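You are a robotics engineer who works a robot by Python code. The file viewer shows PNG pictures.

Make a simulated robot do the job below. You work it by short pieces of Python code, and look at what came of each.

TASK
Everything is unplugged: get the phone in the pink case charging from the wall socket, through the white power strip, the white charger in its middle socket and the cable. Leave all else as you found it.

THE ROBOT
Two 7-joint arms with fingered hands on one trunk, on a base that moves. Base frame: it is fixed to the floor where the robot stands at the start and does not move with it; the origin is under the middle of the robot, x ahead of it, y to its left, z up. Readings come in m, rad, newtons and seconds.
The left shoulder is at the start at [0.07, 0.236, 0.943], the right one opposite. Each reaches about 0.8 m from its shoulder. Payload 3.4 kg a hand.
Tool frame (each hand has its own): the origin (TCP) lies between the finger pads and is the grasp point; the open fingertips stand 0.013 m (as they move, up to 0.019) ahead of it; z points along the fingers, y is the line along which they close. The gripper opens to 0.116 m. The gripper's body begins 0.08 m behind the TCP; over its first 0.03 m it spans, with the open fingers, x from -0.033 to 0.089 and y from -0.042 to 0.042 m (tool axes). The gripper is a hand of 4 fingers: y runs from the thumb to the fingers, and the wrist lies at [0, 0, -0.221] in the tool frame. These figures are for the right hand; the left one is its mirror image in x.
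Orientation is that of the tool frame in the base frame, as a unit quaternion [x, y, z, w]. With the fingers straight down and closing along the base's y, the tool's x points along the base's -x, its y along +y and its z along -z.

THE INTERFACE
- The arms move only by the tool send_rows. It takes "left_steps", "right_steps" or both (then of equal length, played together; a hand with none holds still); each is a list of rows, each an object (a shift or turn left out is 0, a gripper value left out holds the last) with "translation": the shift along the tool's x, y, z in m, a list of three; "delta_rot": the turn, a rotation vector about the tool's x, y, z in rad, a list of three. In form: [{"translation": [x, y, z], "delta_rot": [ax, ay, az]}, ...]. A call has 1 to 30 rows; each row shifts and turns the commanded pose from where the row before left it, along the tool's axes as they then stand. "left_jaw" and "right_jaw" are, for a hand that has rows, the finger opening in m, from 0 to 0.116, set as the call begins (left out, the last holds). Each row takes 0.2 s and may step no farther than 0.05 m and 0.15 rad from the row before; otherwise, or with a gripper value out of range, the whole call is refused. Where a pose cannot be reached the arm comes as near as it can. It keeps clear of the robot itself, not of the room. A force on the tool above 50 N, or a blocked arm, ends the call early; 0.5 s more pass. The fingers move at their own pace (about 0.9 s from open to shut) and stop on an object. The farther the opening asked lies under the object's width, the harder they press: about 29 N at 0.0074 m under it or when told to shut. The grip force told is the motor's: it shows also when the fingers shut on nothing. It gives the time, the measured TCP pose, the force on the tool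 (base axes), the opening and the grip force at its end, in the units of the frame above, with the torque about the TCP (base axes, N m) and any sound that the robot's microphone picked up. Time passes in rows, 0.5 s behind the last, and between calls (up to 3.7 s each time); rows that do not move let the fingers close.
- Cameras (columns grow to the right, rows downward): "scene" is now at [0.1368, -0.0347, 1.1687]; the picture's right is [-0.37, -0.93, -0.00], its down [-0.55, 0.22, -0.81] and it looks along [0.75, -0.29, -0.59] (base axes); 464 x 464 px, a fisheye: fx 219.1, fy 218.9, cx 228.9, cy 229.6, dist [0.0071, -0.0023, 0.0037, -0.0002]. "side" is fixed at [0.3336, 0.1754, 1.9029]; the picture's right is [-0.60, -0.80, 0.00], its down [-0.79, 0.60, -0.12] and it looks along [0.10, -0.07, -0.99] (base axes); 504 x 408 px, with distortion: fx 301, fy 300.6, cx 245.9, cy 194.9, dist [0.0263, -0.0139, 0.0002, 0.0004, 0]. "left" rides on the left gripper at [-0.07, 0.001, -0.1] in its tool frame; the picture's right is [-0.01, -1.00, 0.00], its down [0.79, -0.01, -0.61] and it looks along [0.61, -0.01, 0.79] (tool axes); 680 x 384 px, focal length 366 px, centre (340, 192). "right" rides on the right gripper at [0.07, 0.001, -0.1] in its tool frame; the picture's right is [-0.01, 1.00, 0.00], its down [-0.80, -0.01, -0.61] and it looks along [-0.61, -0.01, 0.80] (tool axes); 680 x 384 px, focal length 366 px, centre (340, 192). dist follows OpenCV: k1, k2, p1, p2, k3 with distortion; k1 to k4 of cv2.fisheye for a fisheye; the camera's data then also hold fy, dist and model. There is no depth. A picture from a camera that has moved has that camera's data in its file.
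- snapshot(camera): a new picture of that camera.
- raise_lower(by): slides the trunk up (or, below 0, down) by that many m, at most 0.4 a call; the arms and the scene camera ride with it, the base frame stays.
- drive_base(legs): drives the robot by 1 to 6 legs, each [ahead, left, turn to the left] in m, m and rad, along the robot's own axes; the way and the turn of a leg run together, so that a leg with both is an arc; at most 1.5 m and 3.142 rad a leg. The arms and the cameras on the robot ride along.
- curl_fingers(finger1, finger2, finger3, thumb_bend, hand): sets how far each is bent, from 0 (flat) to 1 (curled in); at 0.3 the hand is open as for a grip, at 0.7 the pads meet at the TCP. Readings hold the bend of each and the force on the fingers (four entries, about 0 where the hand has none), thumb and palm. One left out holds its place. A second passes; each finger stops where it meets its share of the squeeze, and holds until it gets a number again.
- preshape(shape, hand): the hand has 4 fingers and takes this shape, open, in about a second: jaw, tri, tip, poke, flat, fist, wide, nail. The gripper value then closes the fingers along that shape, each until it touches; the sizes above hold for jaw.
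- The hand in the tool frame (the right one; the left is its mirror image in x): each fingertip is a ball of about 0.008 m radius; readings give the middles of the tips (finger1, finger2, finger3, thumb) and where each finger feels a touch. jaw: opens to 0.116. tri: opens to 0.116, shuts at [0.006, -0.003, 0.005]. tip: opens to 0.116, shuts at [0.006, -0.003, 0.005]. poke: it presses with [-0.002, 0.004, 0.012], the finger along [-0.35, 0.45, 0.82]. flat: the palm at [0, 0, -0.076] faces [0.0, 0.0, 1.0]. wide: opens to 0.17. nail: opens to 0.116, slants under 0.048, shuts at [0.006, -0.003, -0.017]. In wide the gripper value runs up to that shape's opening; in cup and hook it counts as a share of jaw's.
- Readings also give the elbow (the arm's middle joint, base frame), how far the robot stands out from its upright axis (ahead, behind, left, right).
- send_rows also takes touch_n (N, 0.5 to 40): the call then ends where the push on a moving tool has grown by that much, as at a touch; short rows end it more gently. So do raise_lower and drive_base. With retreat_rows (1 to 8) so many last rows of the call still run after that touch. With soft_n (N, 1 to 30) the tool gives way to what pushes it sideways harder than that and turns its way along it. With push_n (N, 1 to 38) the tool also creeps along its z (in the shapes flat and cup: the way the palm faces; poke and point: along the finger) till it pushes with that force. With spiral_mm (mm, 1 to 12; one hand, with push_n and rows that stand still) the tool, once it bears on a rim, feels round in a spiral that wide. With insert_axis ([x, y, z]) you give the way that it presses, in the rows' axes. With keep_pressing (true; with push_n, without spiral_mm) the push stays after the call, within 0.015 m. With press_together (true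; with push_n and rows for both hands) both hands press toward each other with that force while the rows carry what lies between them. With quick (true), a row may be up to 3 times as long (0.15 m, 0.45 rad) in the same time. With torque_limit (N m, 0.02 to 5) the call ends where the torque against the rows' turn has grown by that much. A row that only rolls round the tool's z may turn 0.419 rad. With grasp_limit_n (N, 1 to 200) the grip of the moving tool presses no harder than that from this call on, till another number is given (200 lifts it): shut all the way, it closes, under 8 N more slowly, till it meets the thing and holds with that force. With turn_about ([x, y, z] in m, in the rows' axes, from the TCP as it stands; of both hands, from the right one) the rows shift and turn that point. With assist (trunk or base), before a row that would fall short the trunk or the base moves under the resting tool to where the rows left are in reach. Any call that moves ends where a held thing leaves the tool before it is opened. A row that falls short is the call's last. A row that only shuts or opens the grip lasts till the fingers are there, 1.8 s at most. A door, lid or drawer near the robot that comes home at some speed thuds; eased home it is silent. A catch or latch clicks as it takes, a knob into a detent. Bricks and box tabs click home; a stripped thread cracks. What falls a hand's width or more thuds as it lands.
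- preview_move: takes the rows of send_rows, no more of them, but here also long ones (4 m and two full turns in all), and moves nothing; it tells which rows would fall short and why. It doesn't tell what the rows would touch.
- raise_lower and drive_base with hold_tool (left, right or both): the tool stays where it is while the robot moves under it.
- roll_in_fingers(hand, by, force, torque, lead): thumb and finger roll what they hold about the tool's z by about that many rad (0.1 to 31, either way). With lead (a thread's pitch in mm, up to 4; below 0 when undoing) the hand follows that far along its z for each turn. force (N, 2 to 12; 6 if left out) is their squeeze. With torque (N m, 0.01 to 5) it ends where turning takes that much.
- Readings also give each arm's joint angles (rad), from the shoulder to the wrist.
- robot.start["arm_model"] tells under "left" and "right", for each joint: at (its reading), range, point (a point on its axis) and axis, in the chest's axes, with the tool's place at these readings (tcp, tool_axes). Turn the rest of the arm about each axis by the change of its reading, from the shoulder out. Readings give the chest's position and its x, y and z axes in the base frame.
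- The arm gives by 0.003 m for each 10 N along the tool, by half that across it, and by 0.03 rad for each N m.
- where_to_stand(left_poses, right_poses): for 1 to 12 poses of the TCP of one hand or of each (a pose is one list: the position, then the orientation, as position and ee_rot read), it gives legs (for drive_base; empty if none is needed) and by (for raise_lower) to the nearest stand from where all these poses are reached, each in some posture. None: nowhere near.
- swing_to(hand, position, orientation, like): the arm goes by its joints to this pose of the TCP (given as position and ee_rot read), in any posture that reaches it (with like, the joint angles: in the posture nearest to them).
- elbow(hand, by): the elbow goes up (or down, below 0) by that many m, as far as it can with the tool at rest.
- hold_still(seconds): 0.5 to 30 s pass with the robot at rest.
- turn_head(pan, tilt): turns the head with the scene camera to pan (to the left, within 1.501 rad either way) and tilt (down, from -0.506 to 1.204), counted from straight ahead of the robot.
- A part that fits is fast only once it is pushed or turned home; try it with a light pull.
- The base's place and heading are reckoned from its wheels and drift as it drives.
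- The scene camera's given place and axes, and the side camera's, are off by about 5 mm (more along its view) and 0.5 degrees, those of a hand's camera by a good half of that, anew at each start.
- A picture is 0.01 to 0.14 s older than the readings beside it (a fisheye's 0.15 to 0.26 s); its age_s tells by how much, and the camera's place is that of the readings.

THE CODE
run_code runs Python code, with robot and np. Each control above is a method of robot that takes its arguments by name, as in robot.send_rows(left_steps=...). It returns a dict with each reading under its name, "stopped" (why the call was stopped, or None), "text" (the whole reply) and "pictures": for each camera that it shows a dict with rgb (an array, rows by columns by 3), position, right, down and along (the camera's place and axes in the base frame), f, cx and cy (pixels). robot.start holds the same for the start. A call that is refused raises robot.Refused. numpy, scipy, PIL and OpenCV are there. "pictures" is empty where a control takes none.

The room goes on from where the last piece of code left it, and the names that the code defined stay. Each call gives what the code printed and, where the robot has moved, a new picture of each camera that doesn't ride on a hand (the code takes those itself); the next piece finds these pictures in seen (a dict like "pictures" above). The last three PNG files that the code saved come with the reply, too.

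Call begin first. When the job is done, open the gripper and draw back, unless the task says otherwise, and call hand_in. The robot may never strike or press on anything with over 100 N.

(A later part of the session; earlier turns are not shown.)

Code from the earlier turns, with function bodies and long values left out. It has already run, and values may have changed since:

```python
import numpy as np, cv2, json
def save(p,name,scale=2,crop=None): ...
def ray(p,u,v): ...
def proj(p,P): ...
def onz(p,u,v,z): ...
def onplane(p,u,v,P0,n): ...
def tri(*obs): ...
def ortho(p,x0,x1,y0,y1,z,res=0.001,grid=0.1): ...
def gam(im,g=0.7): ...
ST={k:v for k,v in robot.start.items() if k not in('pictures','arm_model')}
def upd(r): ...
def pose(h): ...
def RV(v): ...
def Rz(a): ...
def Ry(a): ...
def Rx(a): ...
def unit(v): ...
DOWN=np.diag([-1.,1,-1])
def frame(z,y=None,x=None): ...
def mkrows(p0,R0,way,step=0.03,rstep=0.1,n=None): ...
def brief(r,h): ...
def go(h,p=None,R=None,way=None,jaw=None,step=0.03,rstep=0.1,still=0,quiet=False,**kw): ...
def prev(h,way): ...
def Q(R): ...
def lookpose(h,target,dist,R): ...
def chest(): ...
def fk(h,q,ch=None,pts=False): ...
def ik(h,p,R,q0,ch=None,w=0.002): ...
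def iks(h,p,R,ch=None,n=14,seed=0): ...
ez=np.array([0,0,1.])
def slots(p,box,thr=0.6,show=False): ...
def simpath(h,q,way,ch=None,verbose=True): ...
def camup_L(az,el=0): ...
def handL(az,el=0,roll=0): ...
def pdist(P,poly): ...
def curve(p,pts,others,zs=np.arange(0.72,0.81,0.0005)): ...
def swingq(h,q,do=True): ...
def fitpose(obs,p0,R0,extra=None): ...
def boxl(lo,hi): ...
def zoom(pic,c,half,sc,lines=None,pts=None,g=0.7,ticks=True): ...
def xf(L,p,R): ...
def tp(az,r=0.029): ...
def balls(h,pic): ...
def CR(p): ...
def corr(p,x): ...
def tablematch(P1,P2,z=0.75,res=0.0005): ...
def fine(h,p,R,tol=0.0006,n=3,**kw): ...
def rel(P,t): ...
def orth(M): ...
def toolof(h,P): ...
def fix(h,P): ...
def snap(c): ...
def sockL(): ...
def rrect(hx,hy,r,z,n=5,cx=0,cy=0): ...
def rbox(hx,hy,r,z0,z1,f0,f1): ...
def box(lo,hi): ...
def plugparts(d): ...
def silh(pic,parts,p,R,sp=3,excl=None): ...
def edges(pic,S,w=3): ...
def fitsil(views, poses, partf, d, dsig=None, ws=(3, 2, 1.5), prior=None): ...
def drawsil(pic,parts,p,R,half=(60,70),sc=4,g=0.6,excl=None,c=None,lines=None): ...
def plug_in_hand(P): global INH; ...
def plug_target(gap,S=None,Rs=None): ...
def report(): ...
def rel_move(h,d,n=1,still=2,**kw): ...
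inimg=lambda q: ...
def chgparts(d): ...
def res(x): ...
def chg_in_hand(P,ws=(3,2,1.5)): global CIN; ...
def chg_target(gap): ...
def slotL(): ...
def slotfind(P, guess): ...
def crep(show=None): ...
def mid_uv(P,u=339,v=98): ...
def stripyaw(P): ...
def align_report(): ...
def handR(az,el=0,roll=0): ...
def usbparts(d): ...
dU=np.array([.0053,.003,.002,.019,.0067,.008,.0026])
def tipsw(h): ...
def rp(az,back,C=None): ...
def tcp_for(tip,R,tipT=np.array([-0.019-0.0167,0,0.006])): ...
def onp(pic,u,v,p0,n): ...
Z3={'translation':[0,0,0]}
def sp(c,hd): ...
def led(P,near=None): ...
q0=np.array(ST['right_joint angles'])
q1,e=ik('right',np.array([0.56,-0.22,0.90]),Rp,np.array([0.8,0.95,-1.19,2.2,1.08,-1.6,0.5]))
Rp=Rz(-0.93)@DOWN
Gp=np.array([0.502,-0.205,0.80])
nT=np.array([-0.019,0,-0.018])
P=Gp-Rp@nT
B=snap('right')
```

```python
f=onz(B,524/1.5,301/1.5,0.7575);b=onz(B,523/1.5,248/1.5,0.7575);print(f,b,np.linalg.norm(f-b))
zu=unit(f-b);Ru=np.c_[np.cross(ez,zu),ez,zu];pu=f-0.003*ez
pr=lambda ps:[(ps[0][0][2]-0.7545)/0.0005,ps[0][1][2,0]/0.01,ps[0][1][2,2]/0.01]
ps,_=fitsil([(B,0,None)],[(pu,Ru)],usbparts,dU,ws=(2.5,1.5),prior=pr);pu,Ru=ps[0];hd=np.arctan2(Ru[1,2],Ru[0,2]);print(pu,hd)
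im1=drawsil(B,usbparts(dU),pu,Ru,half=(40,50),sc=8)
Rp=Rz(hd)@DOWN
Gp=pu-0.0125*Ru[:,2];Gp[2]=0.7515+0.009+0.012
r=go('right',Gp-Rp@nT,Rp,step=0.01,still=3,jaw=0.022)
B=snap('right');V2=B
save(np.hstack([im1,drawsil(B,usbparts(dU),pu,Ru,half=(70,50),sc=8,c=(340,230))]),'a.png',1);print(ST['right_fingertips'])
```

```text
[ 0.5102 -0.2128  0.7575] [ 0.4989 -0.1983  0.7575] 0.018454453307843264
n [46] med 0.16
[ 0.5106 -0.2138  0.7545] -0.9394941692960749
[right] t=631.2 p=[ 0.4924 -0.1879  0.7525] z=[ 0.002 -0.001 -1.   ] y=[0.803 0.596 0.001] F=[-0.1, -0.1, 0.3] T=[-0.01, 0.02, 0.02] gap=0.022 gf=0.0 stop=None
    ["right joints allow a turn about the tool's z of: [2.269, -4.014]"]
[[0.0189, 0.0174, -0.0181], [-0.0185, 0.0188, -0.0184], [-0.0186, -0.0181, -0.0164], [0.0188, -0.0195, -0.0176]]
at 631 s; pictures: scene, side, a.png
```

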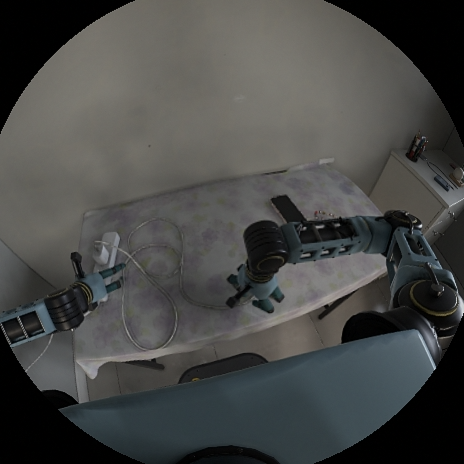

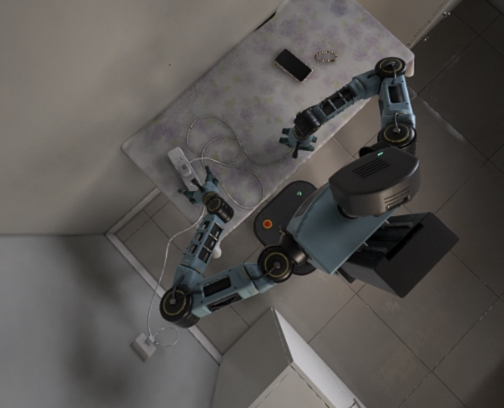

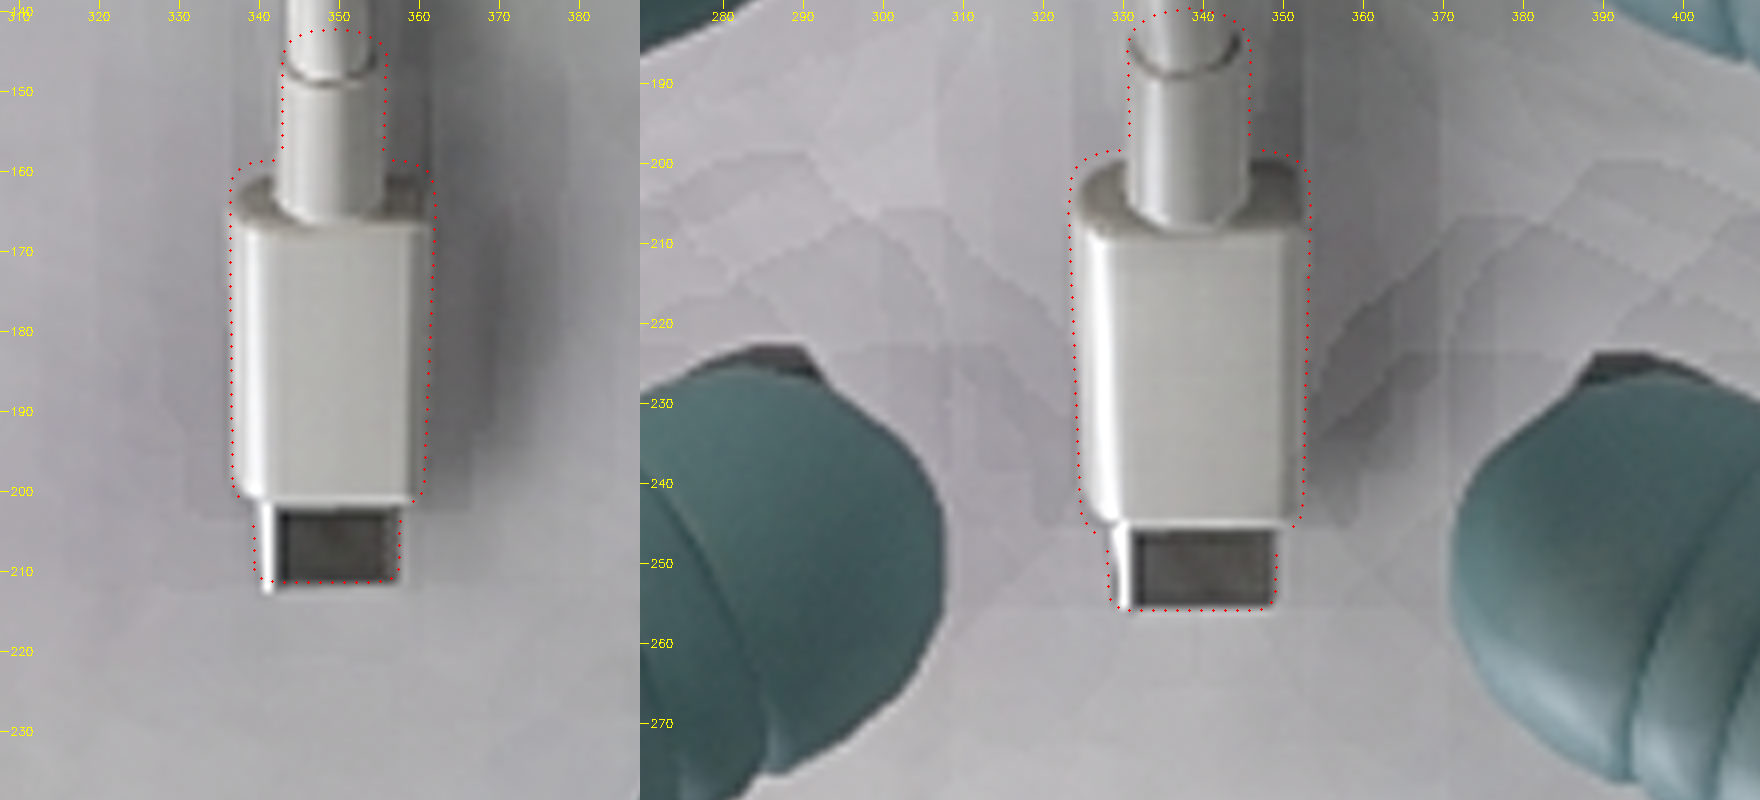

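```python
r=upd(robot.send_rows(right_steps=[{'translation':[0,-0.0003,0.004],'delta_rot':[0,0.035,0]},Z3],turn_about=[-0.019,0,-0.009]))
r=rel_move('right',-0.014*ez,14,0,touch_n=2.5)
B=snap('right');save(zoom(B,(340,215),(90,75),6),'a.png',1);print(ST['right_finger forces'],ST['right_touch'])
```

```text
[right] t=634.3 p=[ 0.492  -0.1871  0.7436] z=[-0.021  0.029 -0.999] y=[ 0.808  0.589 -0.   ] F=[-0.3, 1.1, 2.0] T=[-0.02, 0.0, 0.04] gap=0.0223 gf=0.1 stop=stopped in row 10 (right hand): the force on the tool changed by as much as was asked; the commanded pose now lies on the row's line, as far along as the tool got
    ["right joints allow a turn about the tool's z of: [2.443, -4.014]", "stopped in row 10 (right hand): the force on the tool changed by as much as was asked; the commanded pose now lies on the row's line, as far along as the tool got"]
[0.0, 0.0, 0.0, 0.0, 0.0, 0.1] [None, [-0.019, 0.0033, 0.0019], [-0.0193, -0.0025, 0.0018], None]
at 634 s; pictures: scene, side, a.png
```

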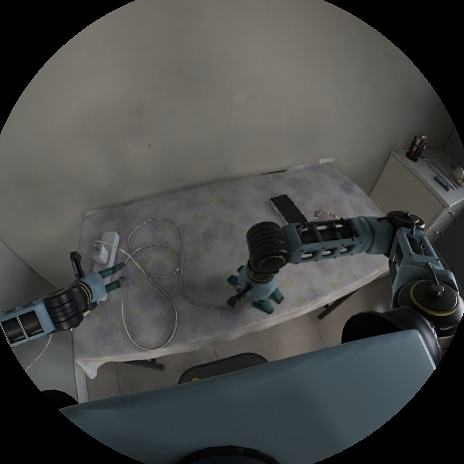

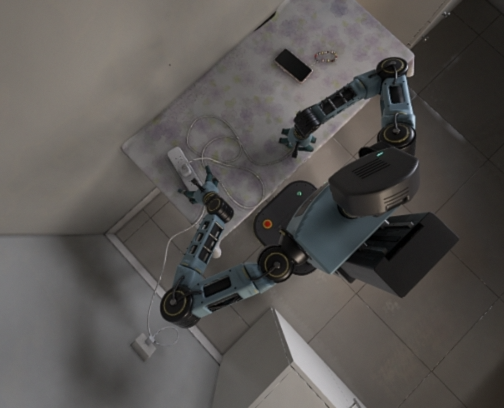

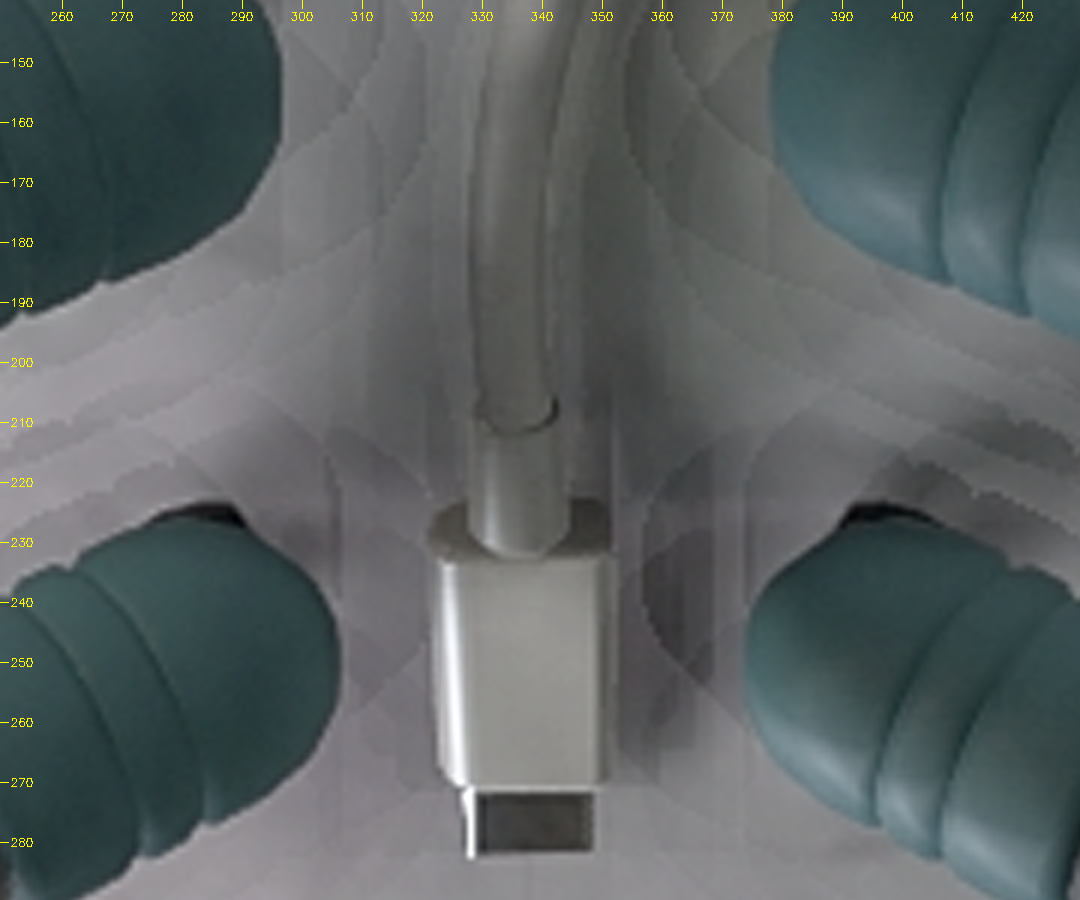

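```python
r=upd(robot.send_rows(right_steps=[{'translation':[-0.0005,-0.001,0]},Z3]))
r=upd(robot.send_rows(right_steps=[Z3]*3,push_n=3));brief(r,'right')
r=upd(robot.send_rows(right_steps=[Z3]*8,right_jaw=0.0,grasp_limit_n=5,push_n=3));brief(r,'right');print(ST['right_finger forces'],ST['right_fingertips'],ST['right_touch'])
B=snap('right');save(zoom(B,(340,215),(90,85),6),'a.png',1)
```

```text
[right] t=636.6 p=[ 0.4923 -0.1884  0.742 ] z=[-0.021  0.029 -0.999] y=[ 0.808  0.589 -0.   ] F=[1.6, 1.2, 2.2] T=[0.0, -0.07, 0.04] gap=0.0231 gf=0.1 stop=None
    ["right joints allow a turn about the tool's z of: [2.443, -4.014]"]
[right] t=639.7 p=[ 0.4915 -0.1879  0.7435] z=[-0.021  0.029 -0.999] y=[ 0.808  0.589 -0.   ] F=[0.9, 1.0, 2.3] T=[-0.02, -0.02, 0.03] gap=0.0 gf=5.0 stop=None
    ["right joints allow a turn about the tool's z of: [2.443, -4.014]"]
[0.0, 3.1, 2.0, 0.1, 0.0, 0.0] [[0.019, 0.0084, -0.0162], [-0.0192, 0.0083, -0.0183], [-0.0191, -0.0077, -0.0183], [0.0201, -0.004, -0.0159]] [None, [-0.0194, 0.0061, -0.0121], [-0.0203, -0.0044, -0.0108], None]
at 640 s; pictures: scene, side, a.png
```

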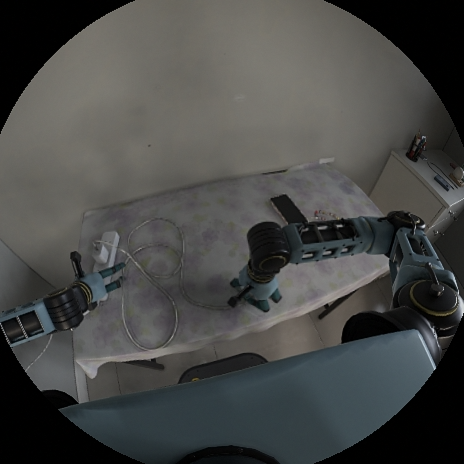

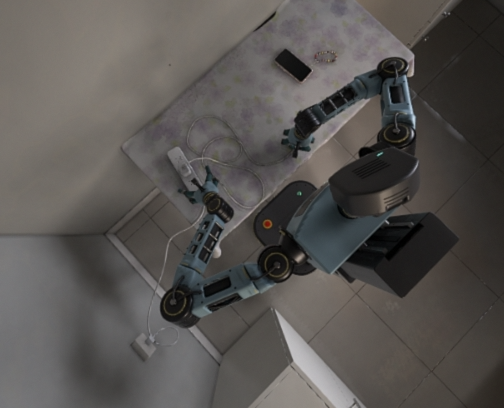

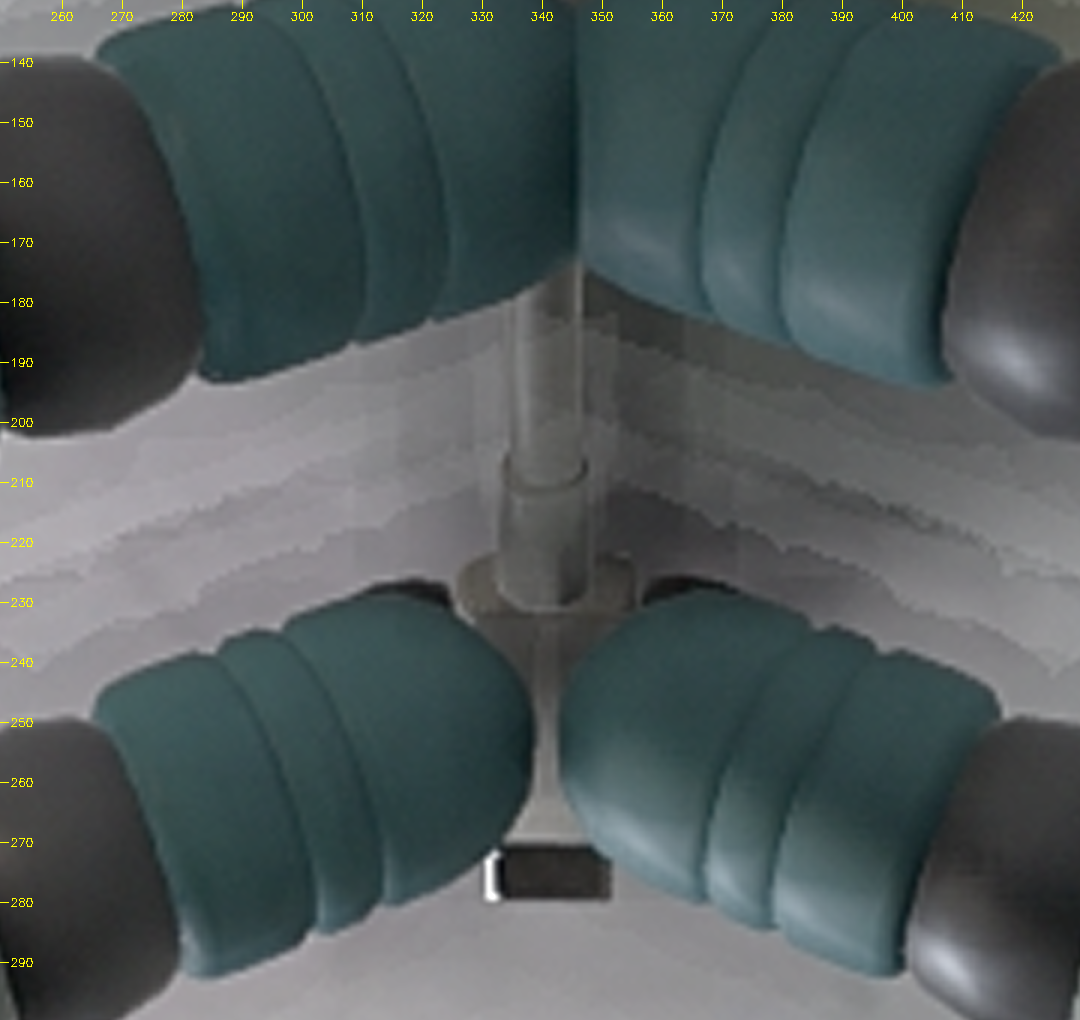

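```python
r=upd(robot.send_rows(right_steps=[Z3]*6,right_jaw=0.0,grasp_limit_n=15));brief(r,'right');print(ST['right_finger forces'],ST['right_fingertips'],ST['right_touch'])
B=snap('right');save(zoom(B,(340,215),(90,85),6),'a.png',1)
```

```text
[right] t=641.5 p=[ 0.4915 -0.1879  0.7435] z=[-0.021  0.029 -0.999] y=[ 0.808  0.589 -0.   ] F=[-0.9, 0.5, 2.8] T=[0.01, 0.0, 0.01] gap=0.0 gf=5.0 stop=None
    ["right joints allow a turn about the tool's z of: [2.443, -4.014]"]
[0.1, 3.1, 2.1, 0.0, 0.0, 0.1] [[0.019, 0.0084, -0.0162], [-0.0192, 0.0083, -0.0183], [-0.0191, -0.0077, -0.0183], [0.0201, -0.004, -0.0159]] [None, [-0.0191, 0.005, -0.0126], [-0.0196, -0.0043, -0.0117], None]
at 641 s; pictures: scene, side, a.png
```

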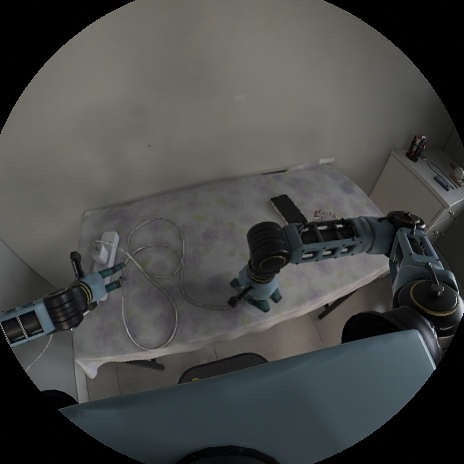

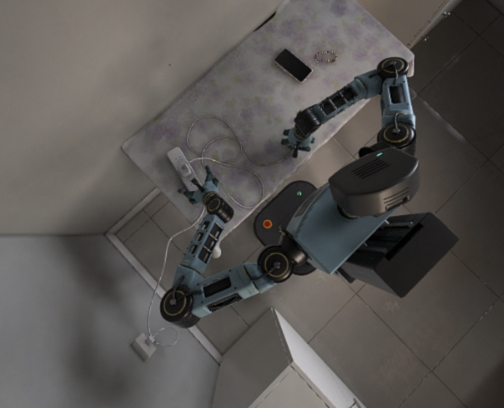

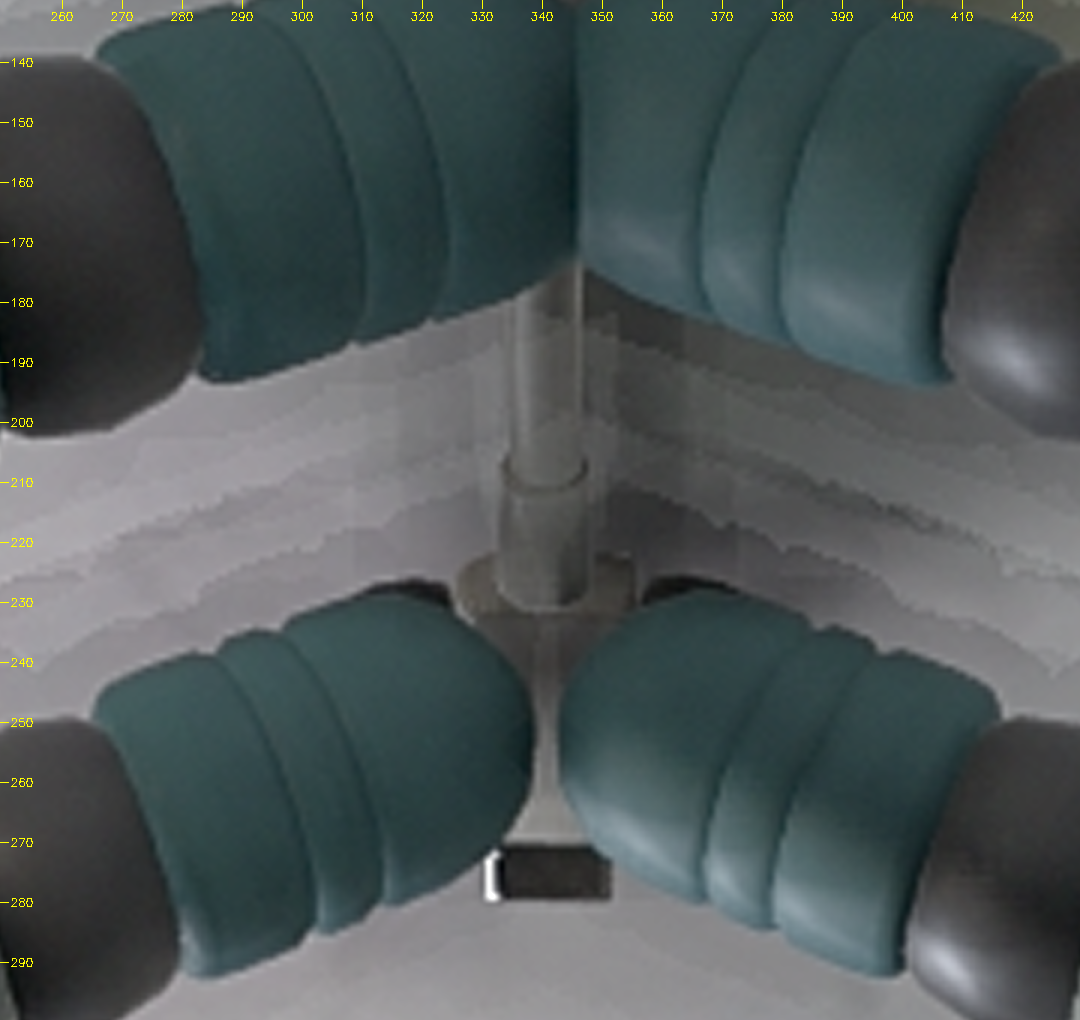

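```python
r=upd(robot.send_rows(right_steps=[Z3]*4,right_jaw=0.016,grasp_limit_n=200));brief(r,'right');print(ST['right_fingertips'])
B=snap('right');im1=zoom(B,(340,235),(70,65),5)
r=upd(robot.send_rows(right_steps=[Z3]*10,right_jaw=0.0,grasp_limit_n=15,push_n=3));brief(r,'right');print(ST['right_finger forces'],ST['right_fingertips'],ST['right_touch'])
B=snap('right');save(np.hstack([im1,zoom(B,(340,235),(70,65),5)]),'a.png',1)
```

```text
[right] t=643.5 p=[ 0.491  -0.189   0.7432] z=[-0.021  0.029 -0.999] y=[ 0.808  0.589 -0.   ] F=[1.0, 0.3, 0.8] T=[-0.03, -0.02, -0.01] gap=0.0161 gf=0.1 stop=None
    ["right joints allow a turn about the tool's z of: [2.443, -4.014]"]
[[0.0184, 0.0165, -0.0168], [-0.0193, 0.0159, -0.0177], [-0.0192, -0.0158, -0.0179], [0.019, -0.0161, -0.0172]]
[right] t=646.5 p=[ 0.491  -0.189   0.7434] z=[-0.021  0.029 -0.999] y=[ 0.808  0.589 -0.   ] F=[0.5, -1.0, 2.1] T=[-0.02, -0.05, -0.02] gap=0.0 gf=15.1 stop=None
    ["right joints allow a turn about the tool's z of: [2.443, -4.014]"]
[0.0, 11.8, 11.0, 0.1, 0.0, 0.0] [[0.0187, 0.007, -0.0174], [-0.0197, 0.0092, -0.0174], [-0.0185, -0.0087, -0.0184], [0.0189, -0.0032, -0.0158]] [None, [-0.0184, 0.0048, -0.0101], [-0.0167, -0.0035, -0.0102], None]
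at 647 s; pictures: scene, side, a.png
```

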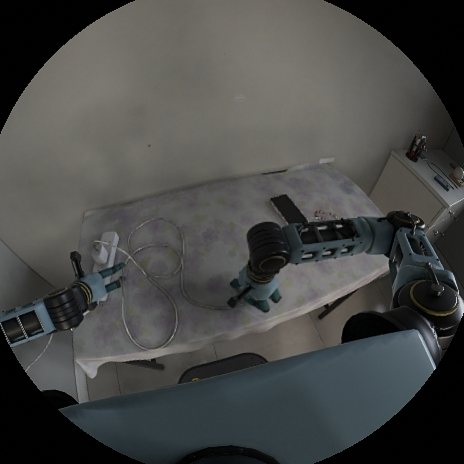

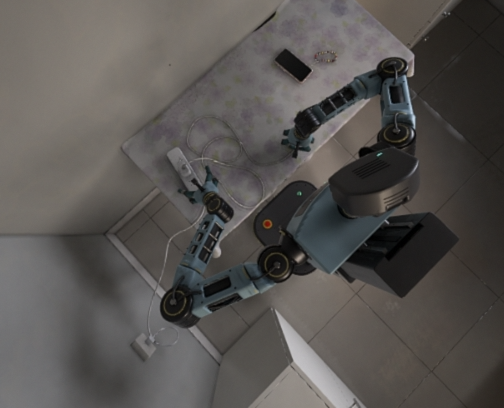

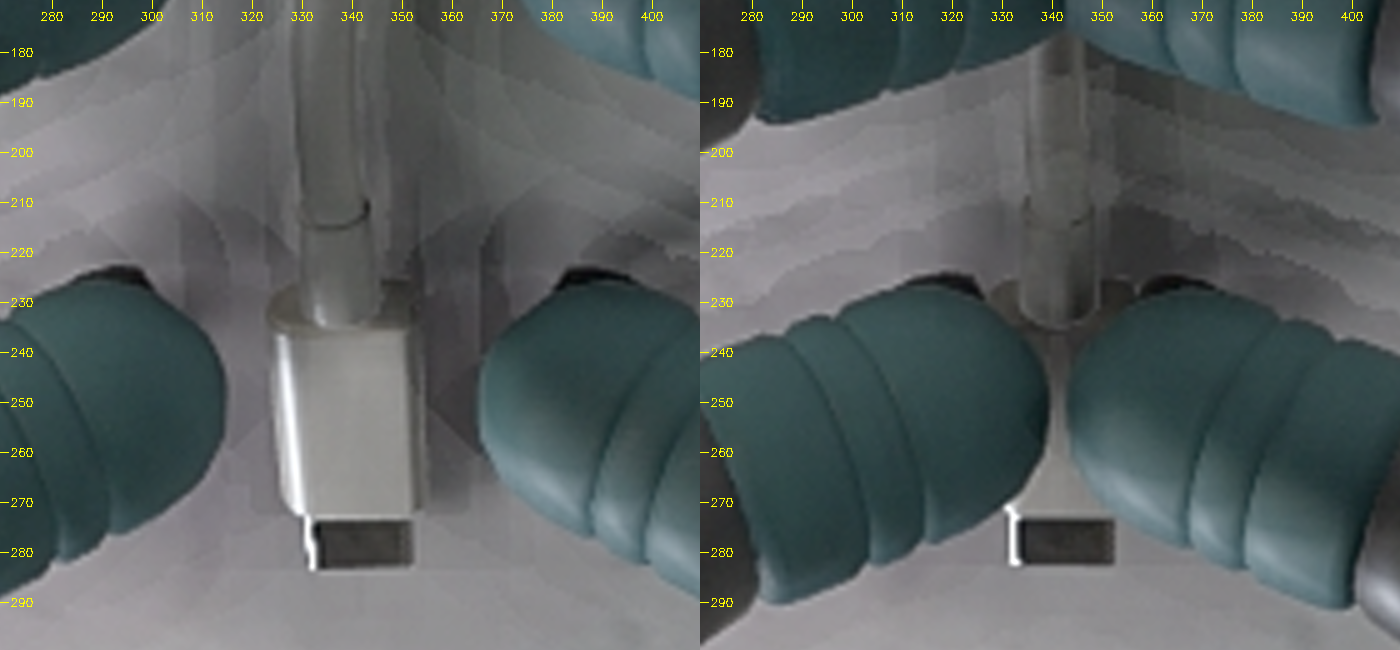

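```python
r=upd(robot.send_rows(right_steps=[Z3]*3+[{'translation':[-0.0012,0,0]},Z3],right_jaw=0.015,grasp_limit_n=200))
r=upd(robot.send_rows(right_steps=[Z3]*10,right_jaw=0.0,push_n=3));brief(r,'right');print(ST['right_finger forces'],ST['right_fingertips'],ST['right_touch'])
B=snap('right');im1=zoom(B,(340,235),(70,65),5)
r=rel_move('right',0.012*ez,3,4);print(ST['right_finger forces'],ST['right_fingertips'],ST['right_touch'])
B=snap('right');save(np.hstack([im1,zoom(B,(340,235),(70,65),5)]),'a.png',1)
print(led(snap('left')),ST['left_finger forces'])
```

```text
[right] t=651.8 p=[ 0.4929 -0.1894  0.7431] z=[-0.021  0.029 -0.999] y=[ 0.808  0.589 -0.   ] F=[-0.4, 0.3, 3.5] T=[0.0, -0.03, 0.02] gap=0.0001 gf=17.2 stop=None
    ["right joints allow a turn about the tool's z of: [2.443, -4.014]"]
[0.1, 13.4, 12.5, 0.0, 0.0, 0.0] [[0.0185, 0.0068, -0.0154], [-0.0192, 0.0095, -0.018], [-0.0192, -0.008, -0.0184], [0.0186, -0.0033, -0.0169]] [None, [-0.0166, 0.004, -0.0116], [-0.0163, -0.0056, -0.0108], None]
[right] t=654.0 p=[ 0.4933 -0.188   0.7548] z=[-0.02   0.028 -0.999] y=[0.806 0.591 0.001] F=[0.7, -0.2, 0.1] T=[-0.01, -0.02, 0.0] gap=0.0001 gf=29.2 stop=None
    ["right joints allow a turn about the tool's z of: [2.443, -4.014]"]
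[0.0, 24.5, 23.2, 0.1, 0.0, 0.0] [[0.0185, 0.0068, -0.0154], [-0.0192, 0.0095, -0.018], [-0.0192, -0.008, -0.0184], [0.0186, -0.0033, -0.0169]] [None, [-0.0176, 0.0052, -0.011], [-0.0162, -0.005, -0.0105], None]
(array([269.34, 334.52]), array([0.5382, 0.226 , 0.781 ]), 122, array([42.,  7.,  6.])) [0.1, 1.9, 0.0, 0.0, 0.1, 0.0]
at 655 s; pictures: scene, side, a.png
```

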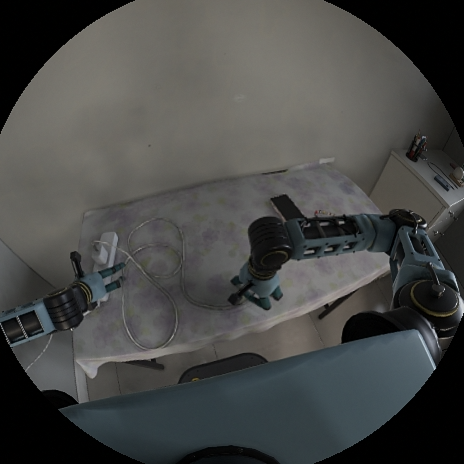

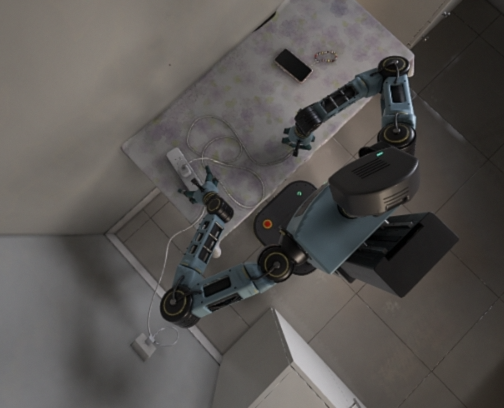

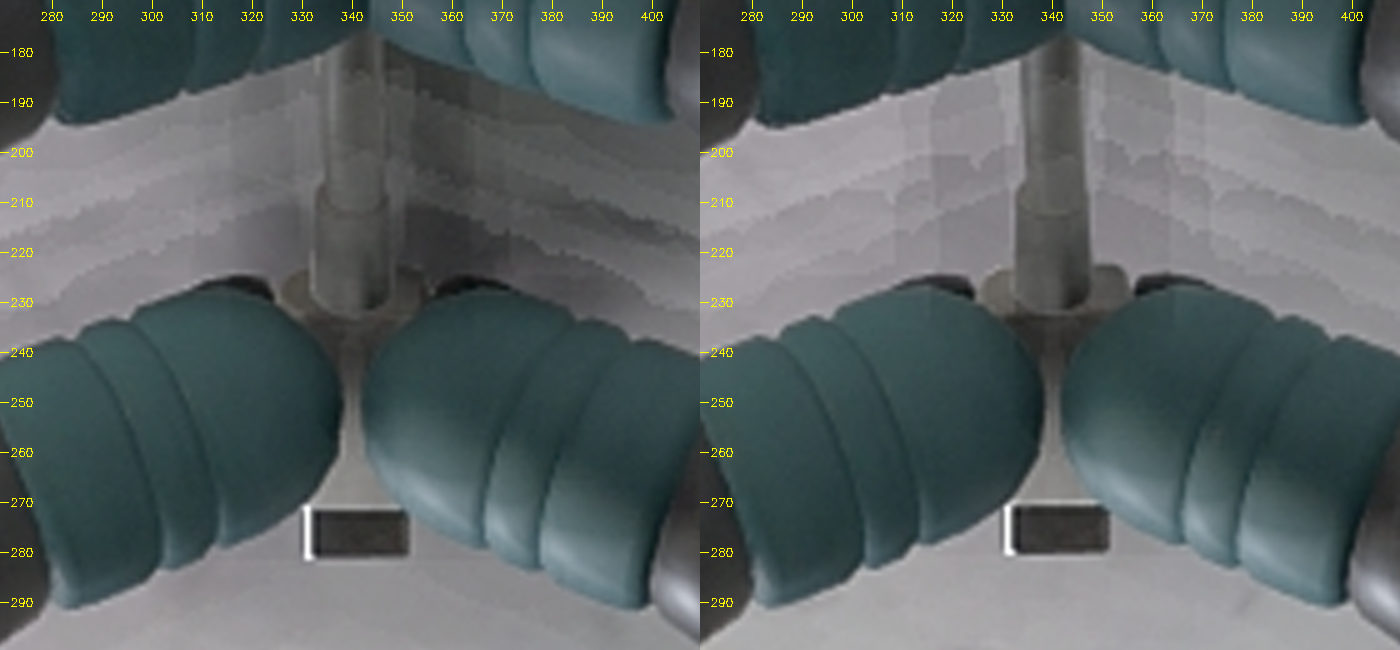

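```python
p,R=pose('right')
tilt=Ry(0.035)
PP=np.array([0.684,-0.385,0.757]);hp=0.19;ap=np.array([np.cos(hp),np.sin(hp),0])
tipT=np.array([-0.019-0.014-0.0067,0,-0.0115])
def ph(tip,hd): 
    Rr=Rz(hd)@DOWN@tilt;return (np.array(tip)-Rr@tipT,Rr)
way=[ph([0.53,-0.25,0.79],-0.9),ph([0.575,-0.33,0.795],-0.55),ph([0.62,-0.38,0.79],-0.1),ph(PP-0.035*ap+0.015*ez,hp)]
rr=prev('right',way)
r=go('right',way=way,step=0.01,rstep=0.05,still=3);print(ST['right_finger forces'],ST['right_joint angles'])
B=snap('right');save(B,'b.png',1.5)
print(led(snap('left')),ST['left_finger forces'])
```

```text
6 every row is in reach
right fingertips at the last pose, as now bent (base frame): [[0.592, -0.396, 0.777], [0.629, -0.386, 0.778], [0.632, -0.402, 0.778], [0.594, -0.406, 0.778]]
[right] t=662.6 p=[ 0.6124 -0.3958  0.7609] z=[-0.038 -0.006 -0.999] y=[-0.187  0.982  0.002] F=[-0.8, 0.3, -0.3] T=[-0.01, 0.0, 0.01] gap=0.0001 gf=29.5 stop=None
    ["right joints allow a turn about the tool's z of: [4.014, -1.92]"]
[0.0, 26.2, 24.0, 0.0, 0.0, 0.0] [1.011, 1.401, -1.255, 1.979, 1.41, -1.421, -1.072]
(array([260.53, 331.18]), array([0.5386, 0.2287, 0.781 ]), 124, array([45.,  8.,  6.])) [0.0, 1.2, 0.1, 0.0, 0.0, 0.0]
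at 663 s; pictures: scene, side, b.png
```

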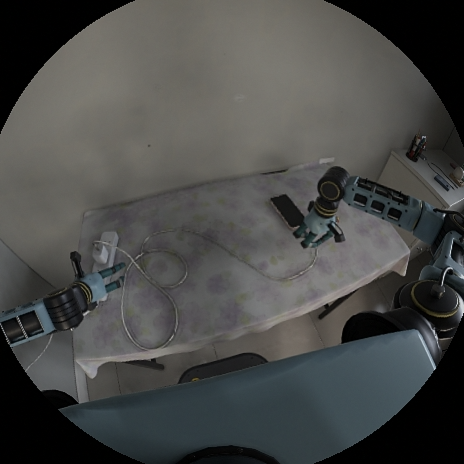

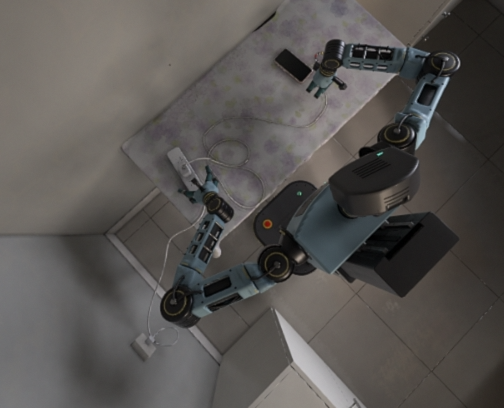

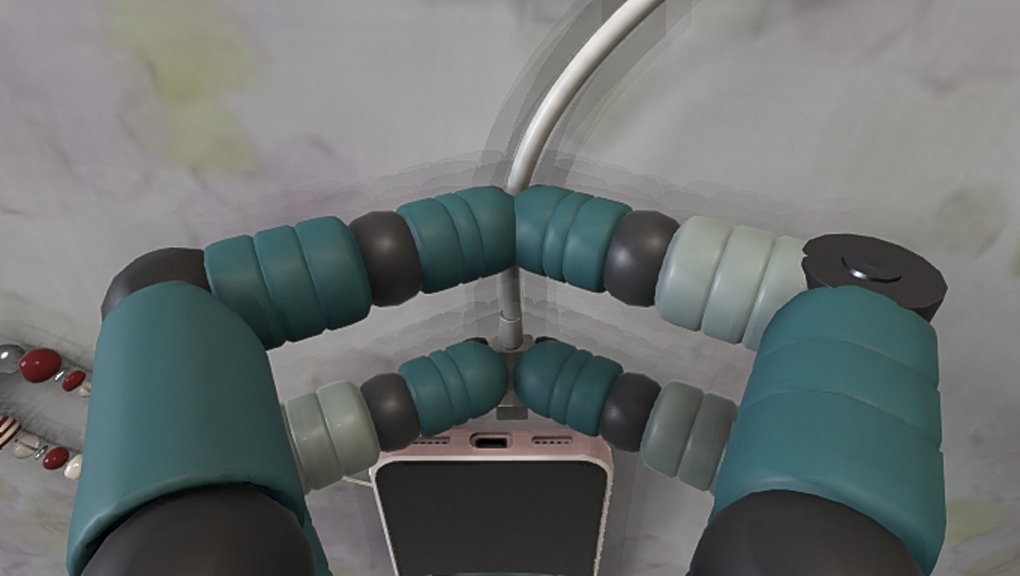

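```python
W1=B
save(zoom(B,(330,290),(95,40),9,g=0.8),'a.png',1)
p,R=pose('right')
r=rel_move('right',-0.012*ez+0.018*ap,4,3)
W2=snap('right');save(zoom(W2,(330,290),(95,40),9,g=0.8),'b.png',1)
```

```text
[right] t=664.6 p=[ 0.6289 -0.3955  0.7496] z=[-0.038 -0.006 -0.999] y=[-0.189  0.982  0.002] F=[0.4, 0.4, -0.6] T=[0.03, 0.01, -0.02] gap=0.0001 gf=29.7 stop=None
    ["right joints allow a turn about the tool's z of: [4.014, -1.92]"]
at 665 s; pictures: scene, side, a.png, b.png
```

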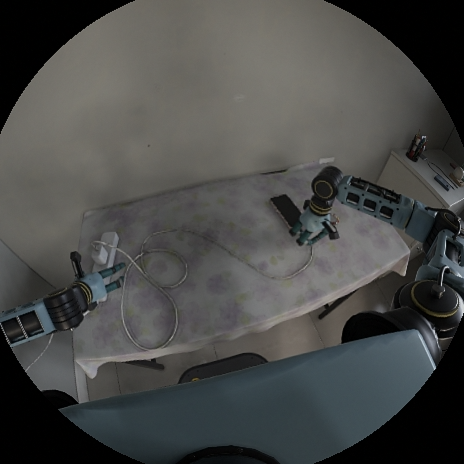

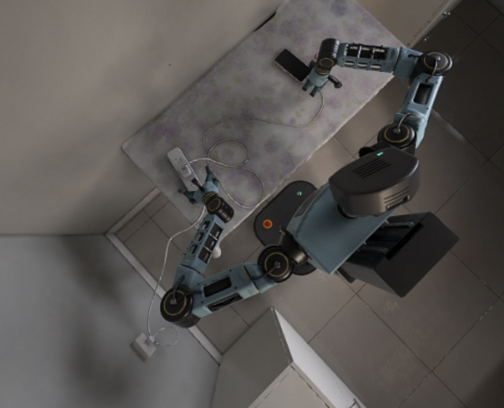

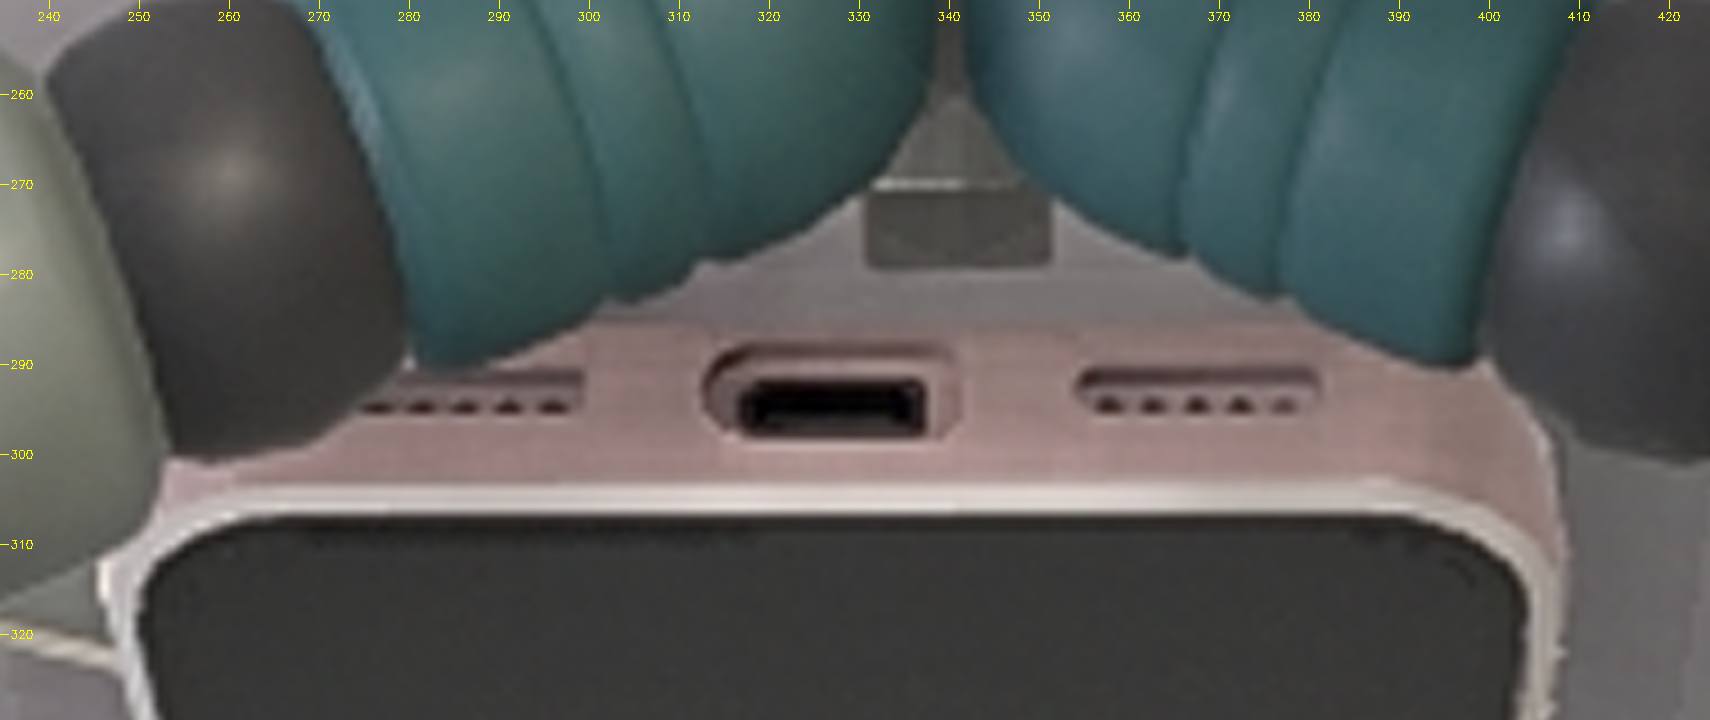

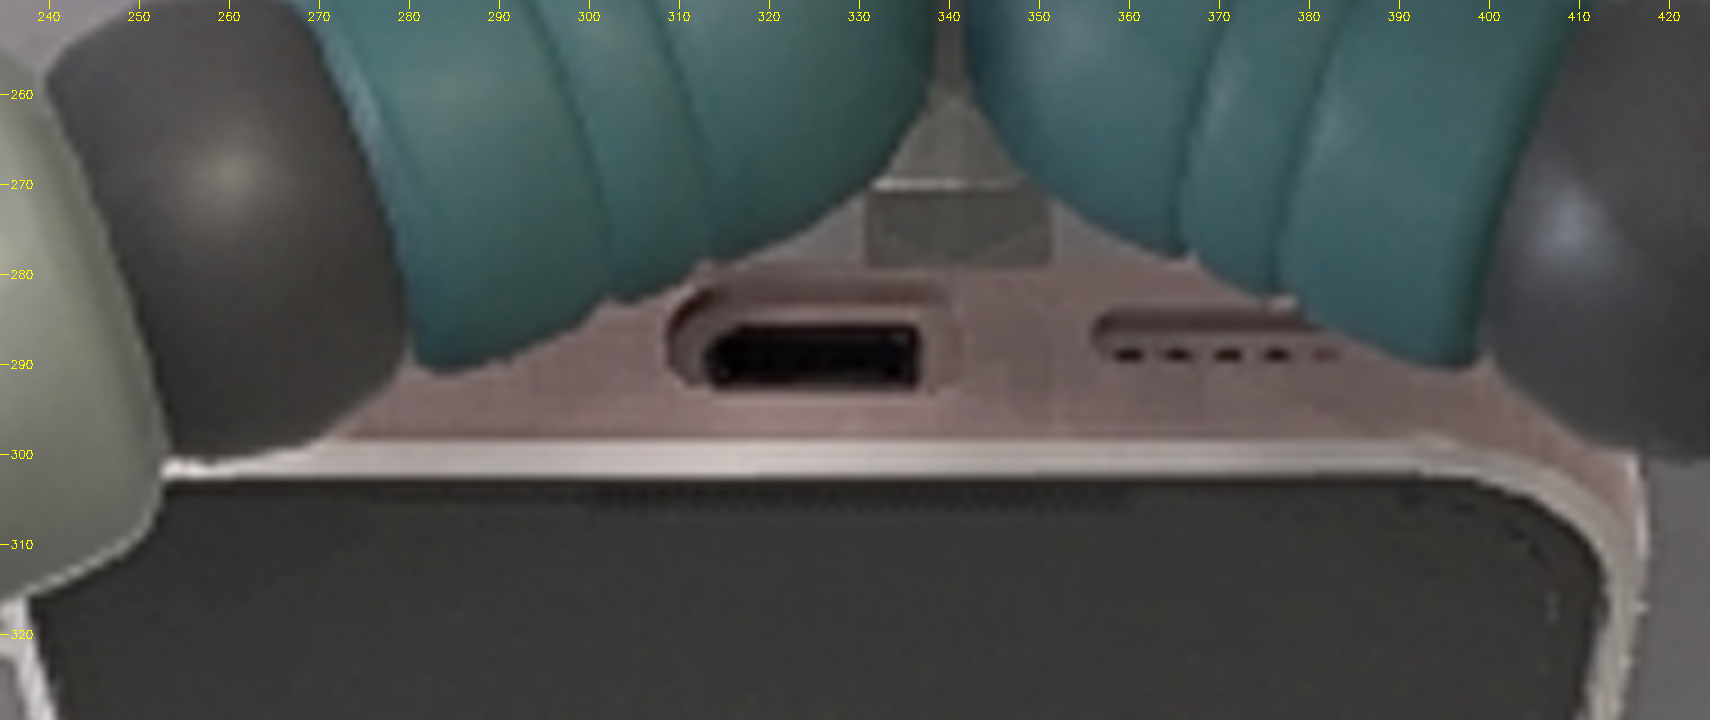

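```python
print(ST['chest position'],ST['chest axes'],ST['robot x, y, heading'],ST['left_joint angles'],ST['left_finger forces'])
# phone geometry from W2
bt=onz(W2,325,277.5,0.7515);print('bottom edge',bt)
for nm,v in [('cut low',280.7),('cut high',293.2),('top',298.5)]:print(nm,onplane(W2,325,v,bt,ap))
bt1=onz(W1,327.3,285.3,0.7515);print(bt1)
for nm,v in [('cut low',287.6),('cut high',298.4),('top',303.3)]:print(nm,onplane(W1,327.3,v,bt1,ap))
S=snap('side');print([onz(S,u,v,0.7625).round(3) for u,v in [(274.5,58.5),(286,48),(313,70.5),(301.5,82.5)]])
save(zoom(S,(300,70),(45,35),10),'a.png',1)
```

```text
[0.1791, -0.0822, 1.0736] [[0.9936, 0.1126, -0.0019], [-0.1126, 0.9936, 0.0001], [0.0019, 0.0001, 1.0]] [0.1763, -0.0806, 0.115] [1.566, 1.344, -2.122, 2.436, -2.854, 1.023, -0.047] [0.0, 1.1, 0.0, 0.0, 0.0, 0.1]
bottom edge [ 0.6774 -0.3918  0.7515]
cut low [ 0.6774 -0.3918  0.7532]
cut high [ 0.6774 -0.3916  0.7594]
top [ 0.6774 -0.3915  0.7619]
[ 0.6769 -0.3913  0.7515]
cut low [ 0.6769 -0.3913  0.7528]
cut high [ 0.6768 -0.3912  0.7588]
top [ 0.6768 -0.3911  0.7614]
[array([ 0.818, -0.331,  0.762]), array([ 0.826, -0.395,  0.762]), array([ 0.685, -0.423,  0.762]), array([ 0.673, -0.355,  0.762])]
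at 665 s; pictures: a.png
```

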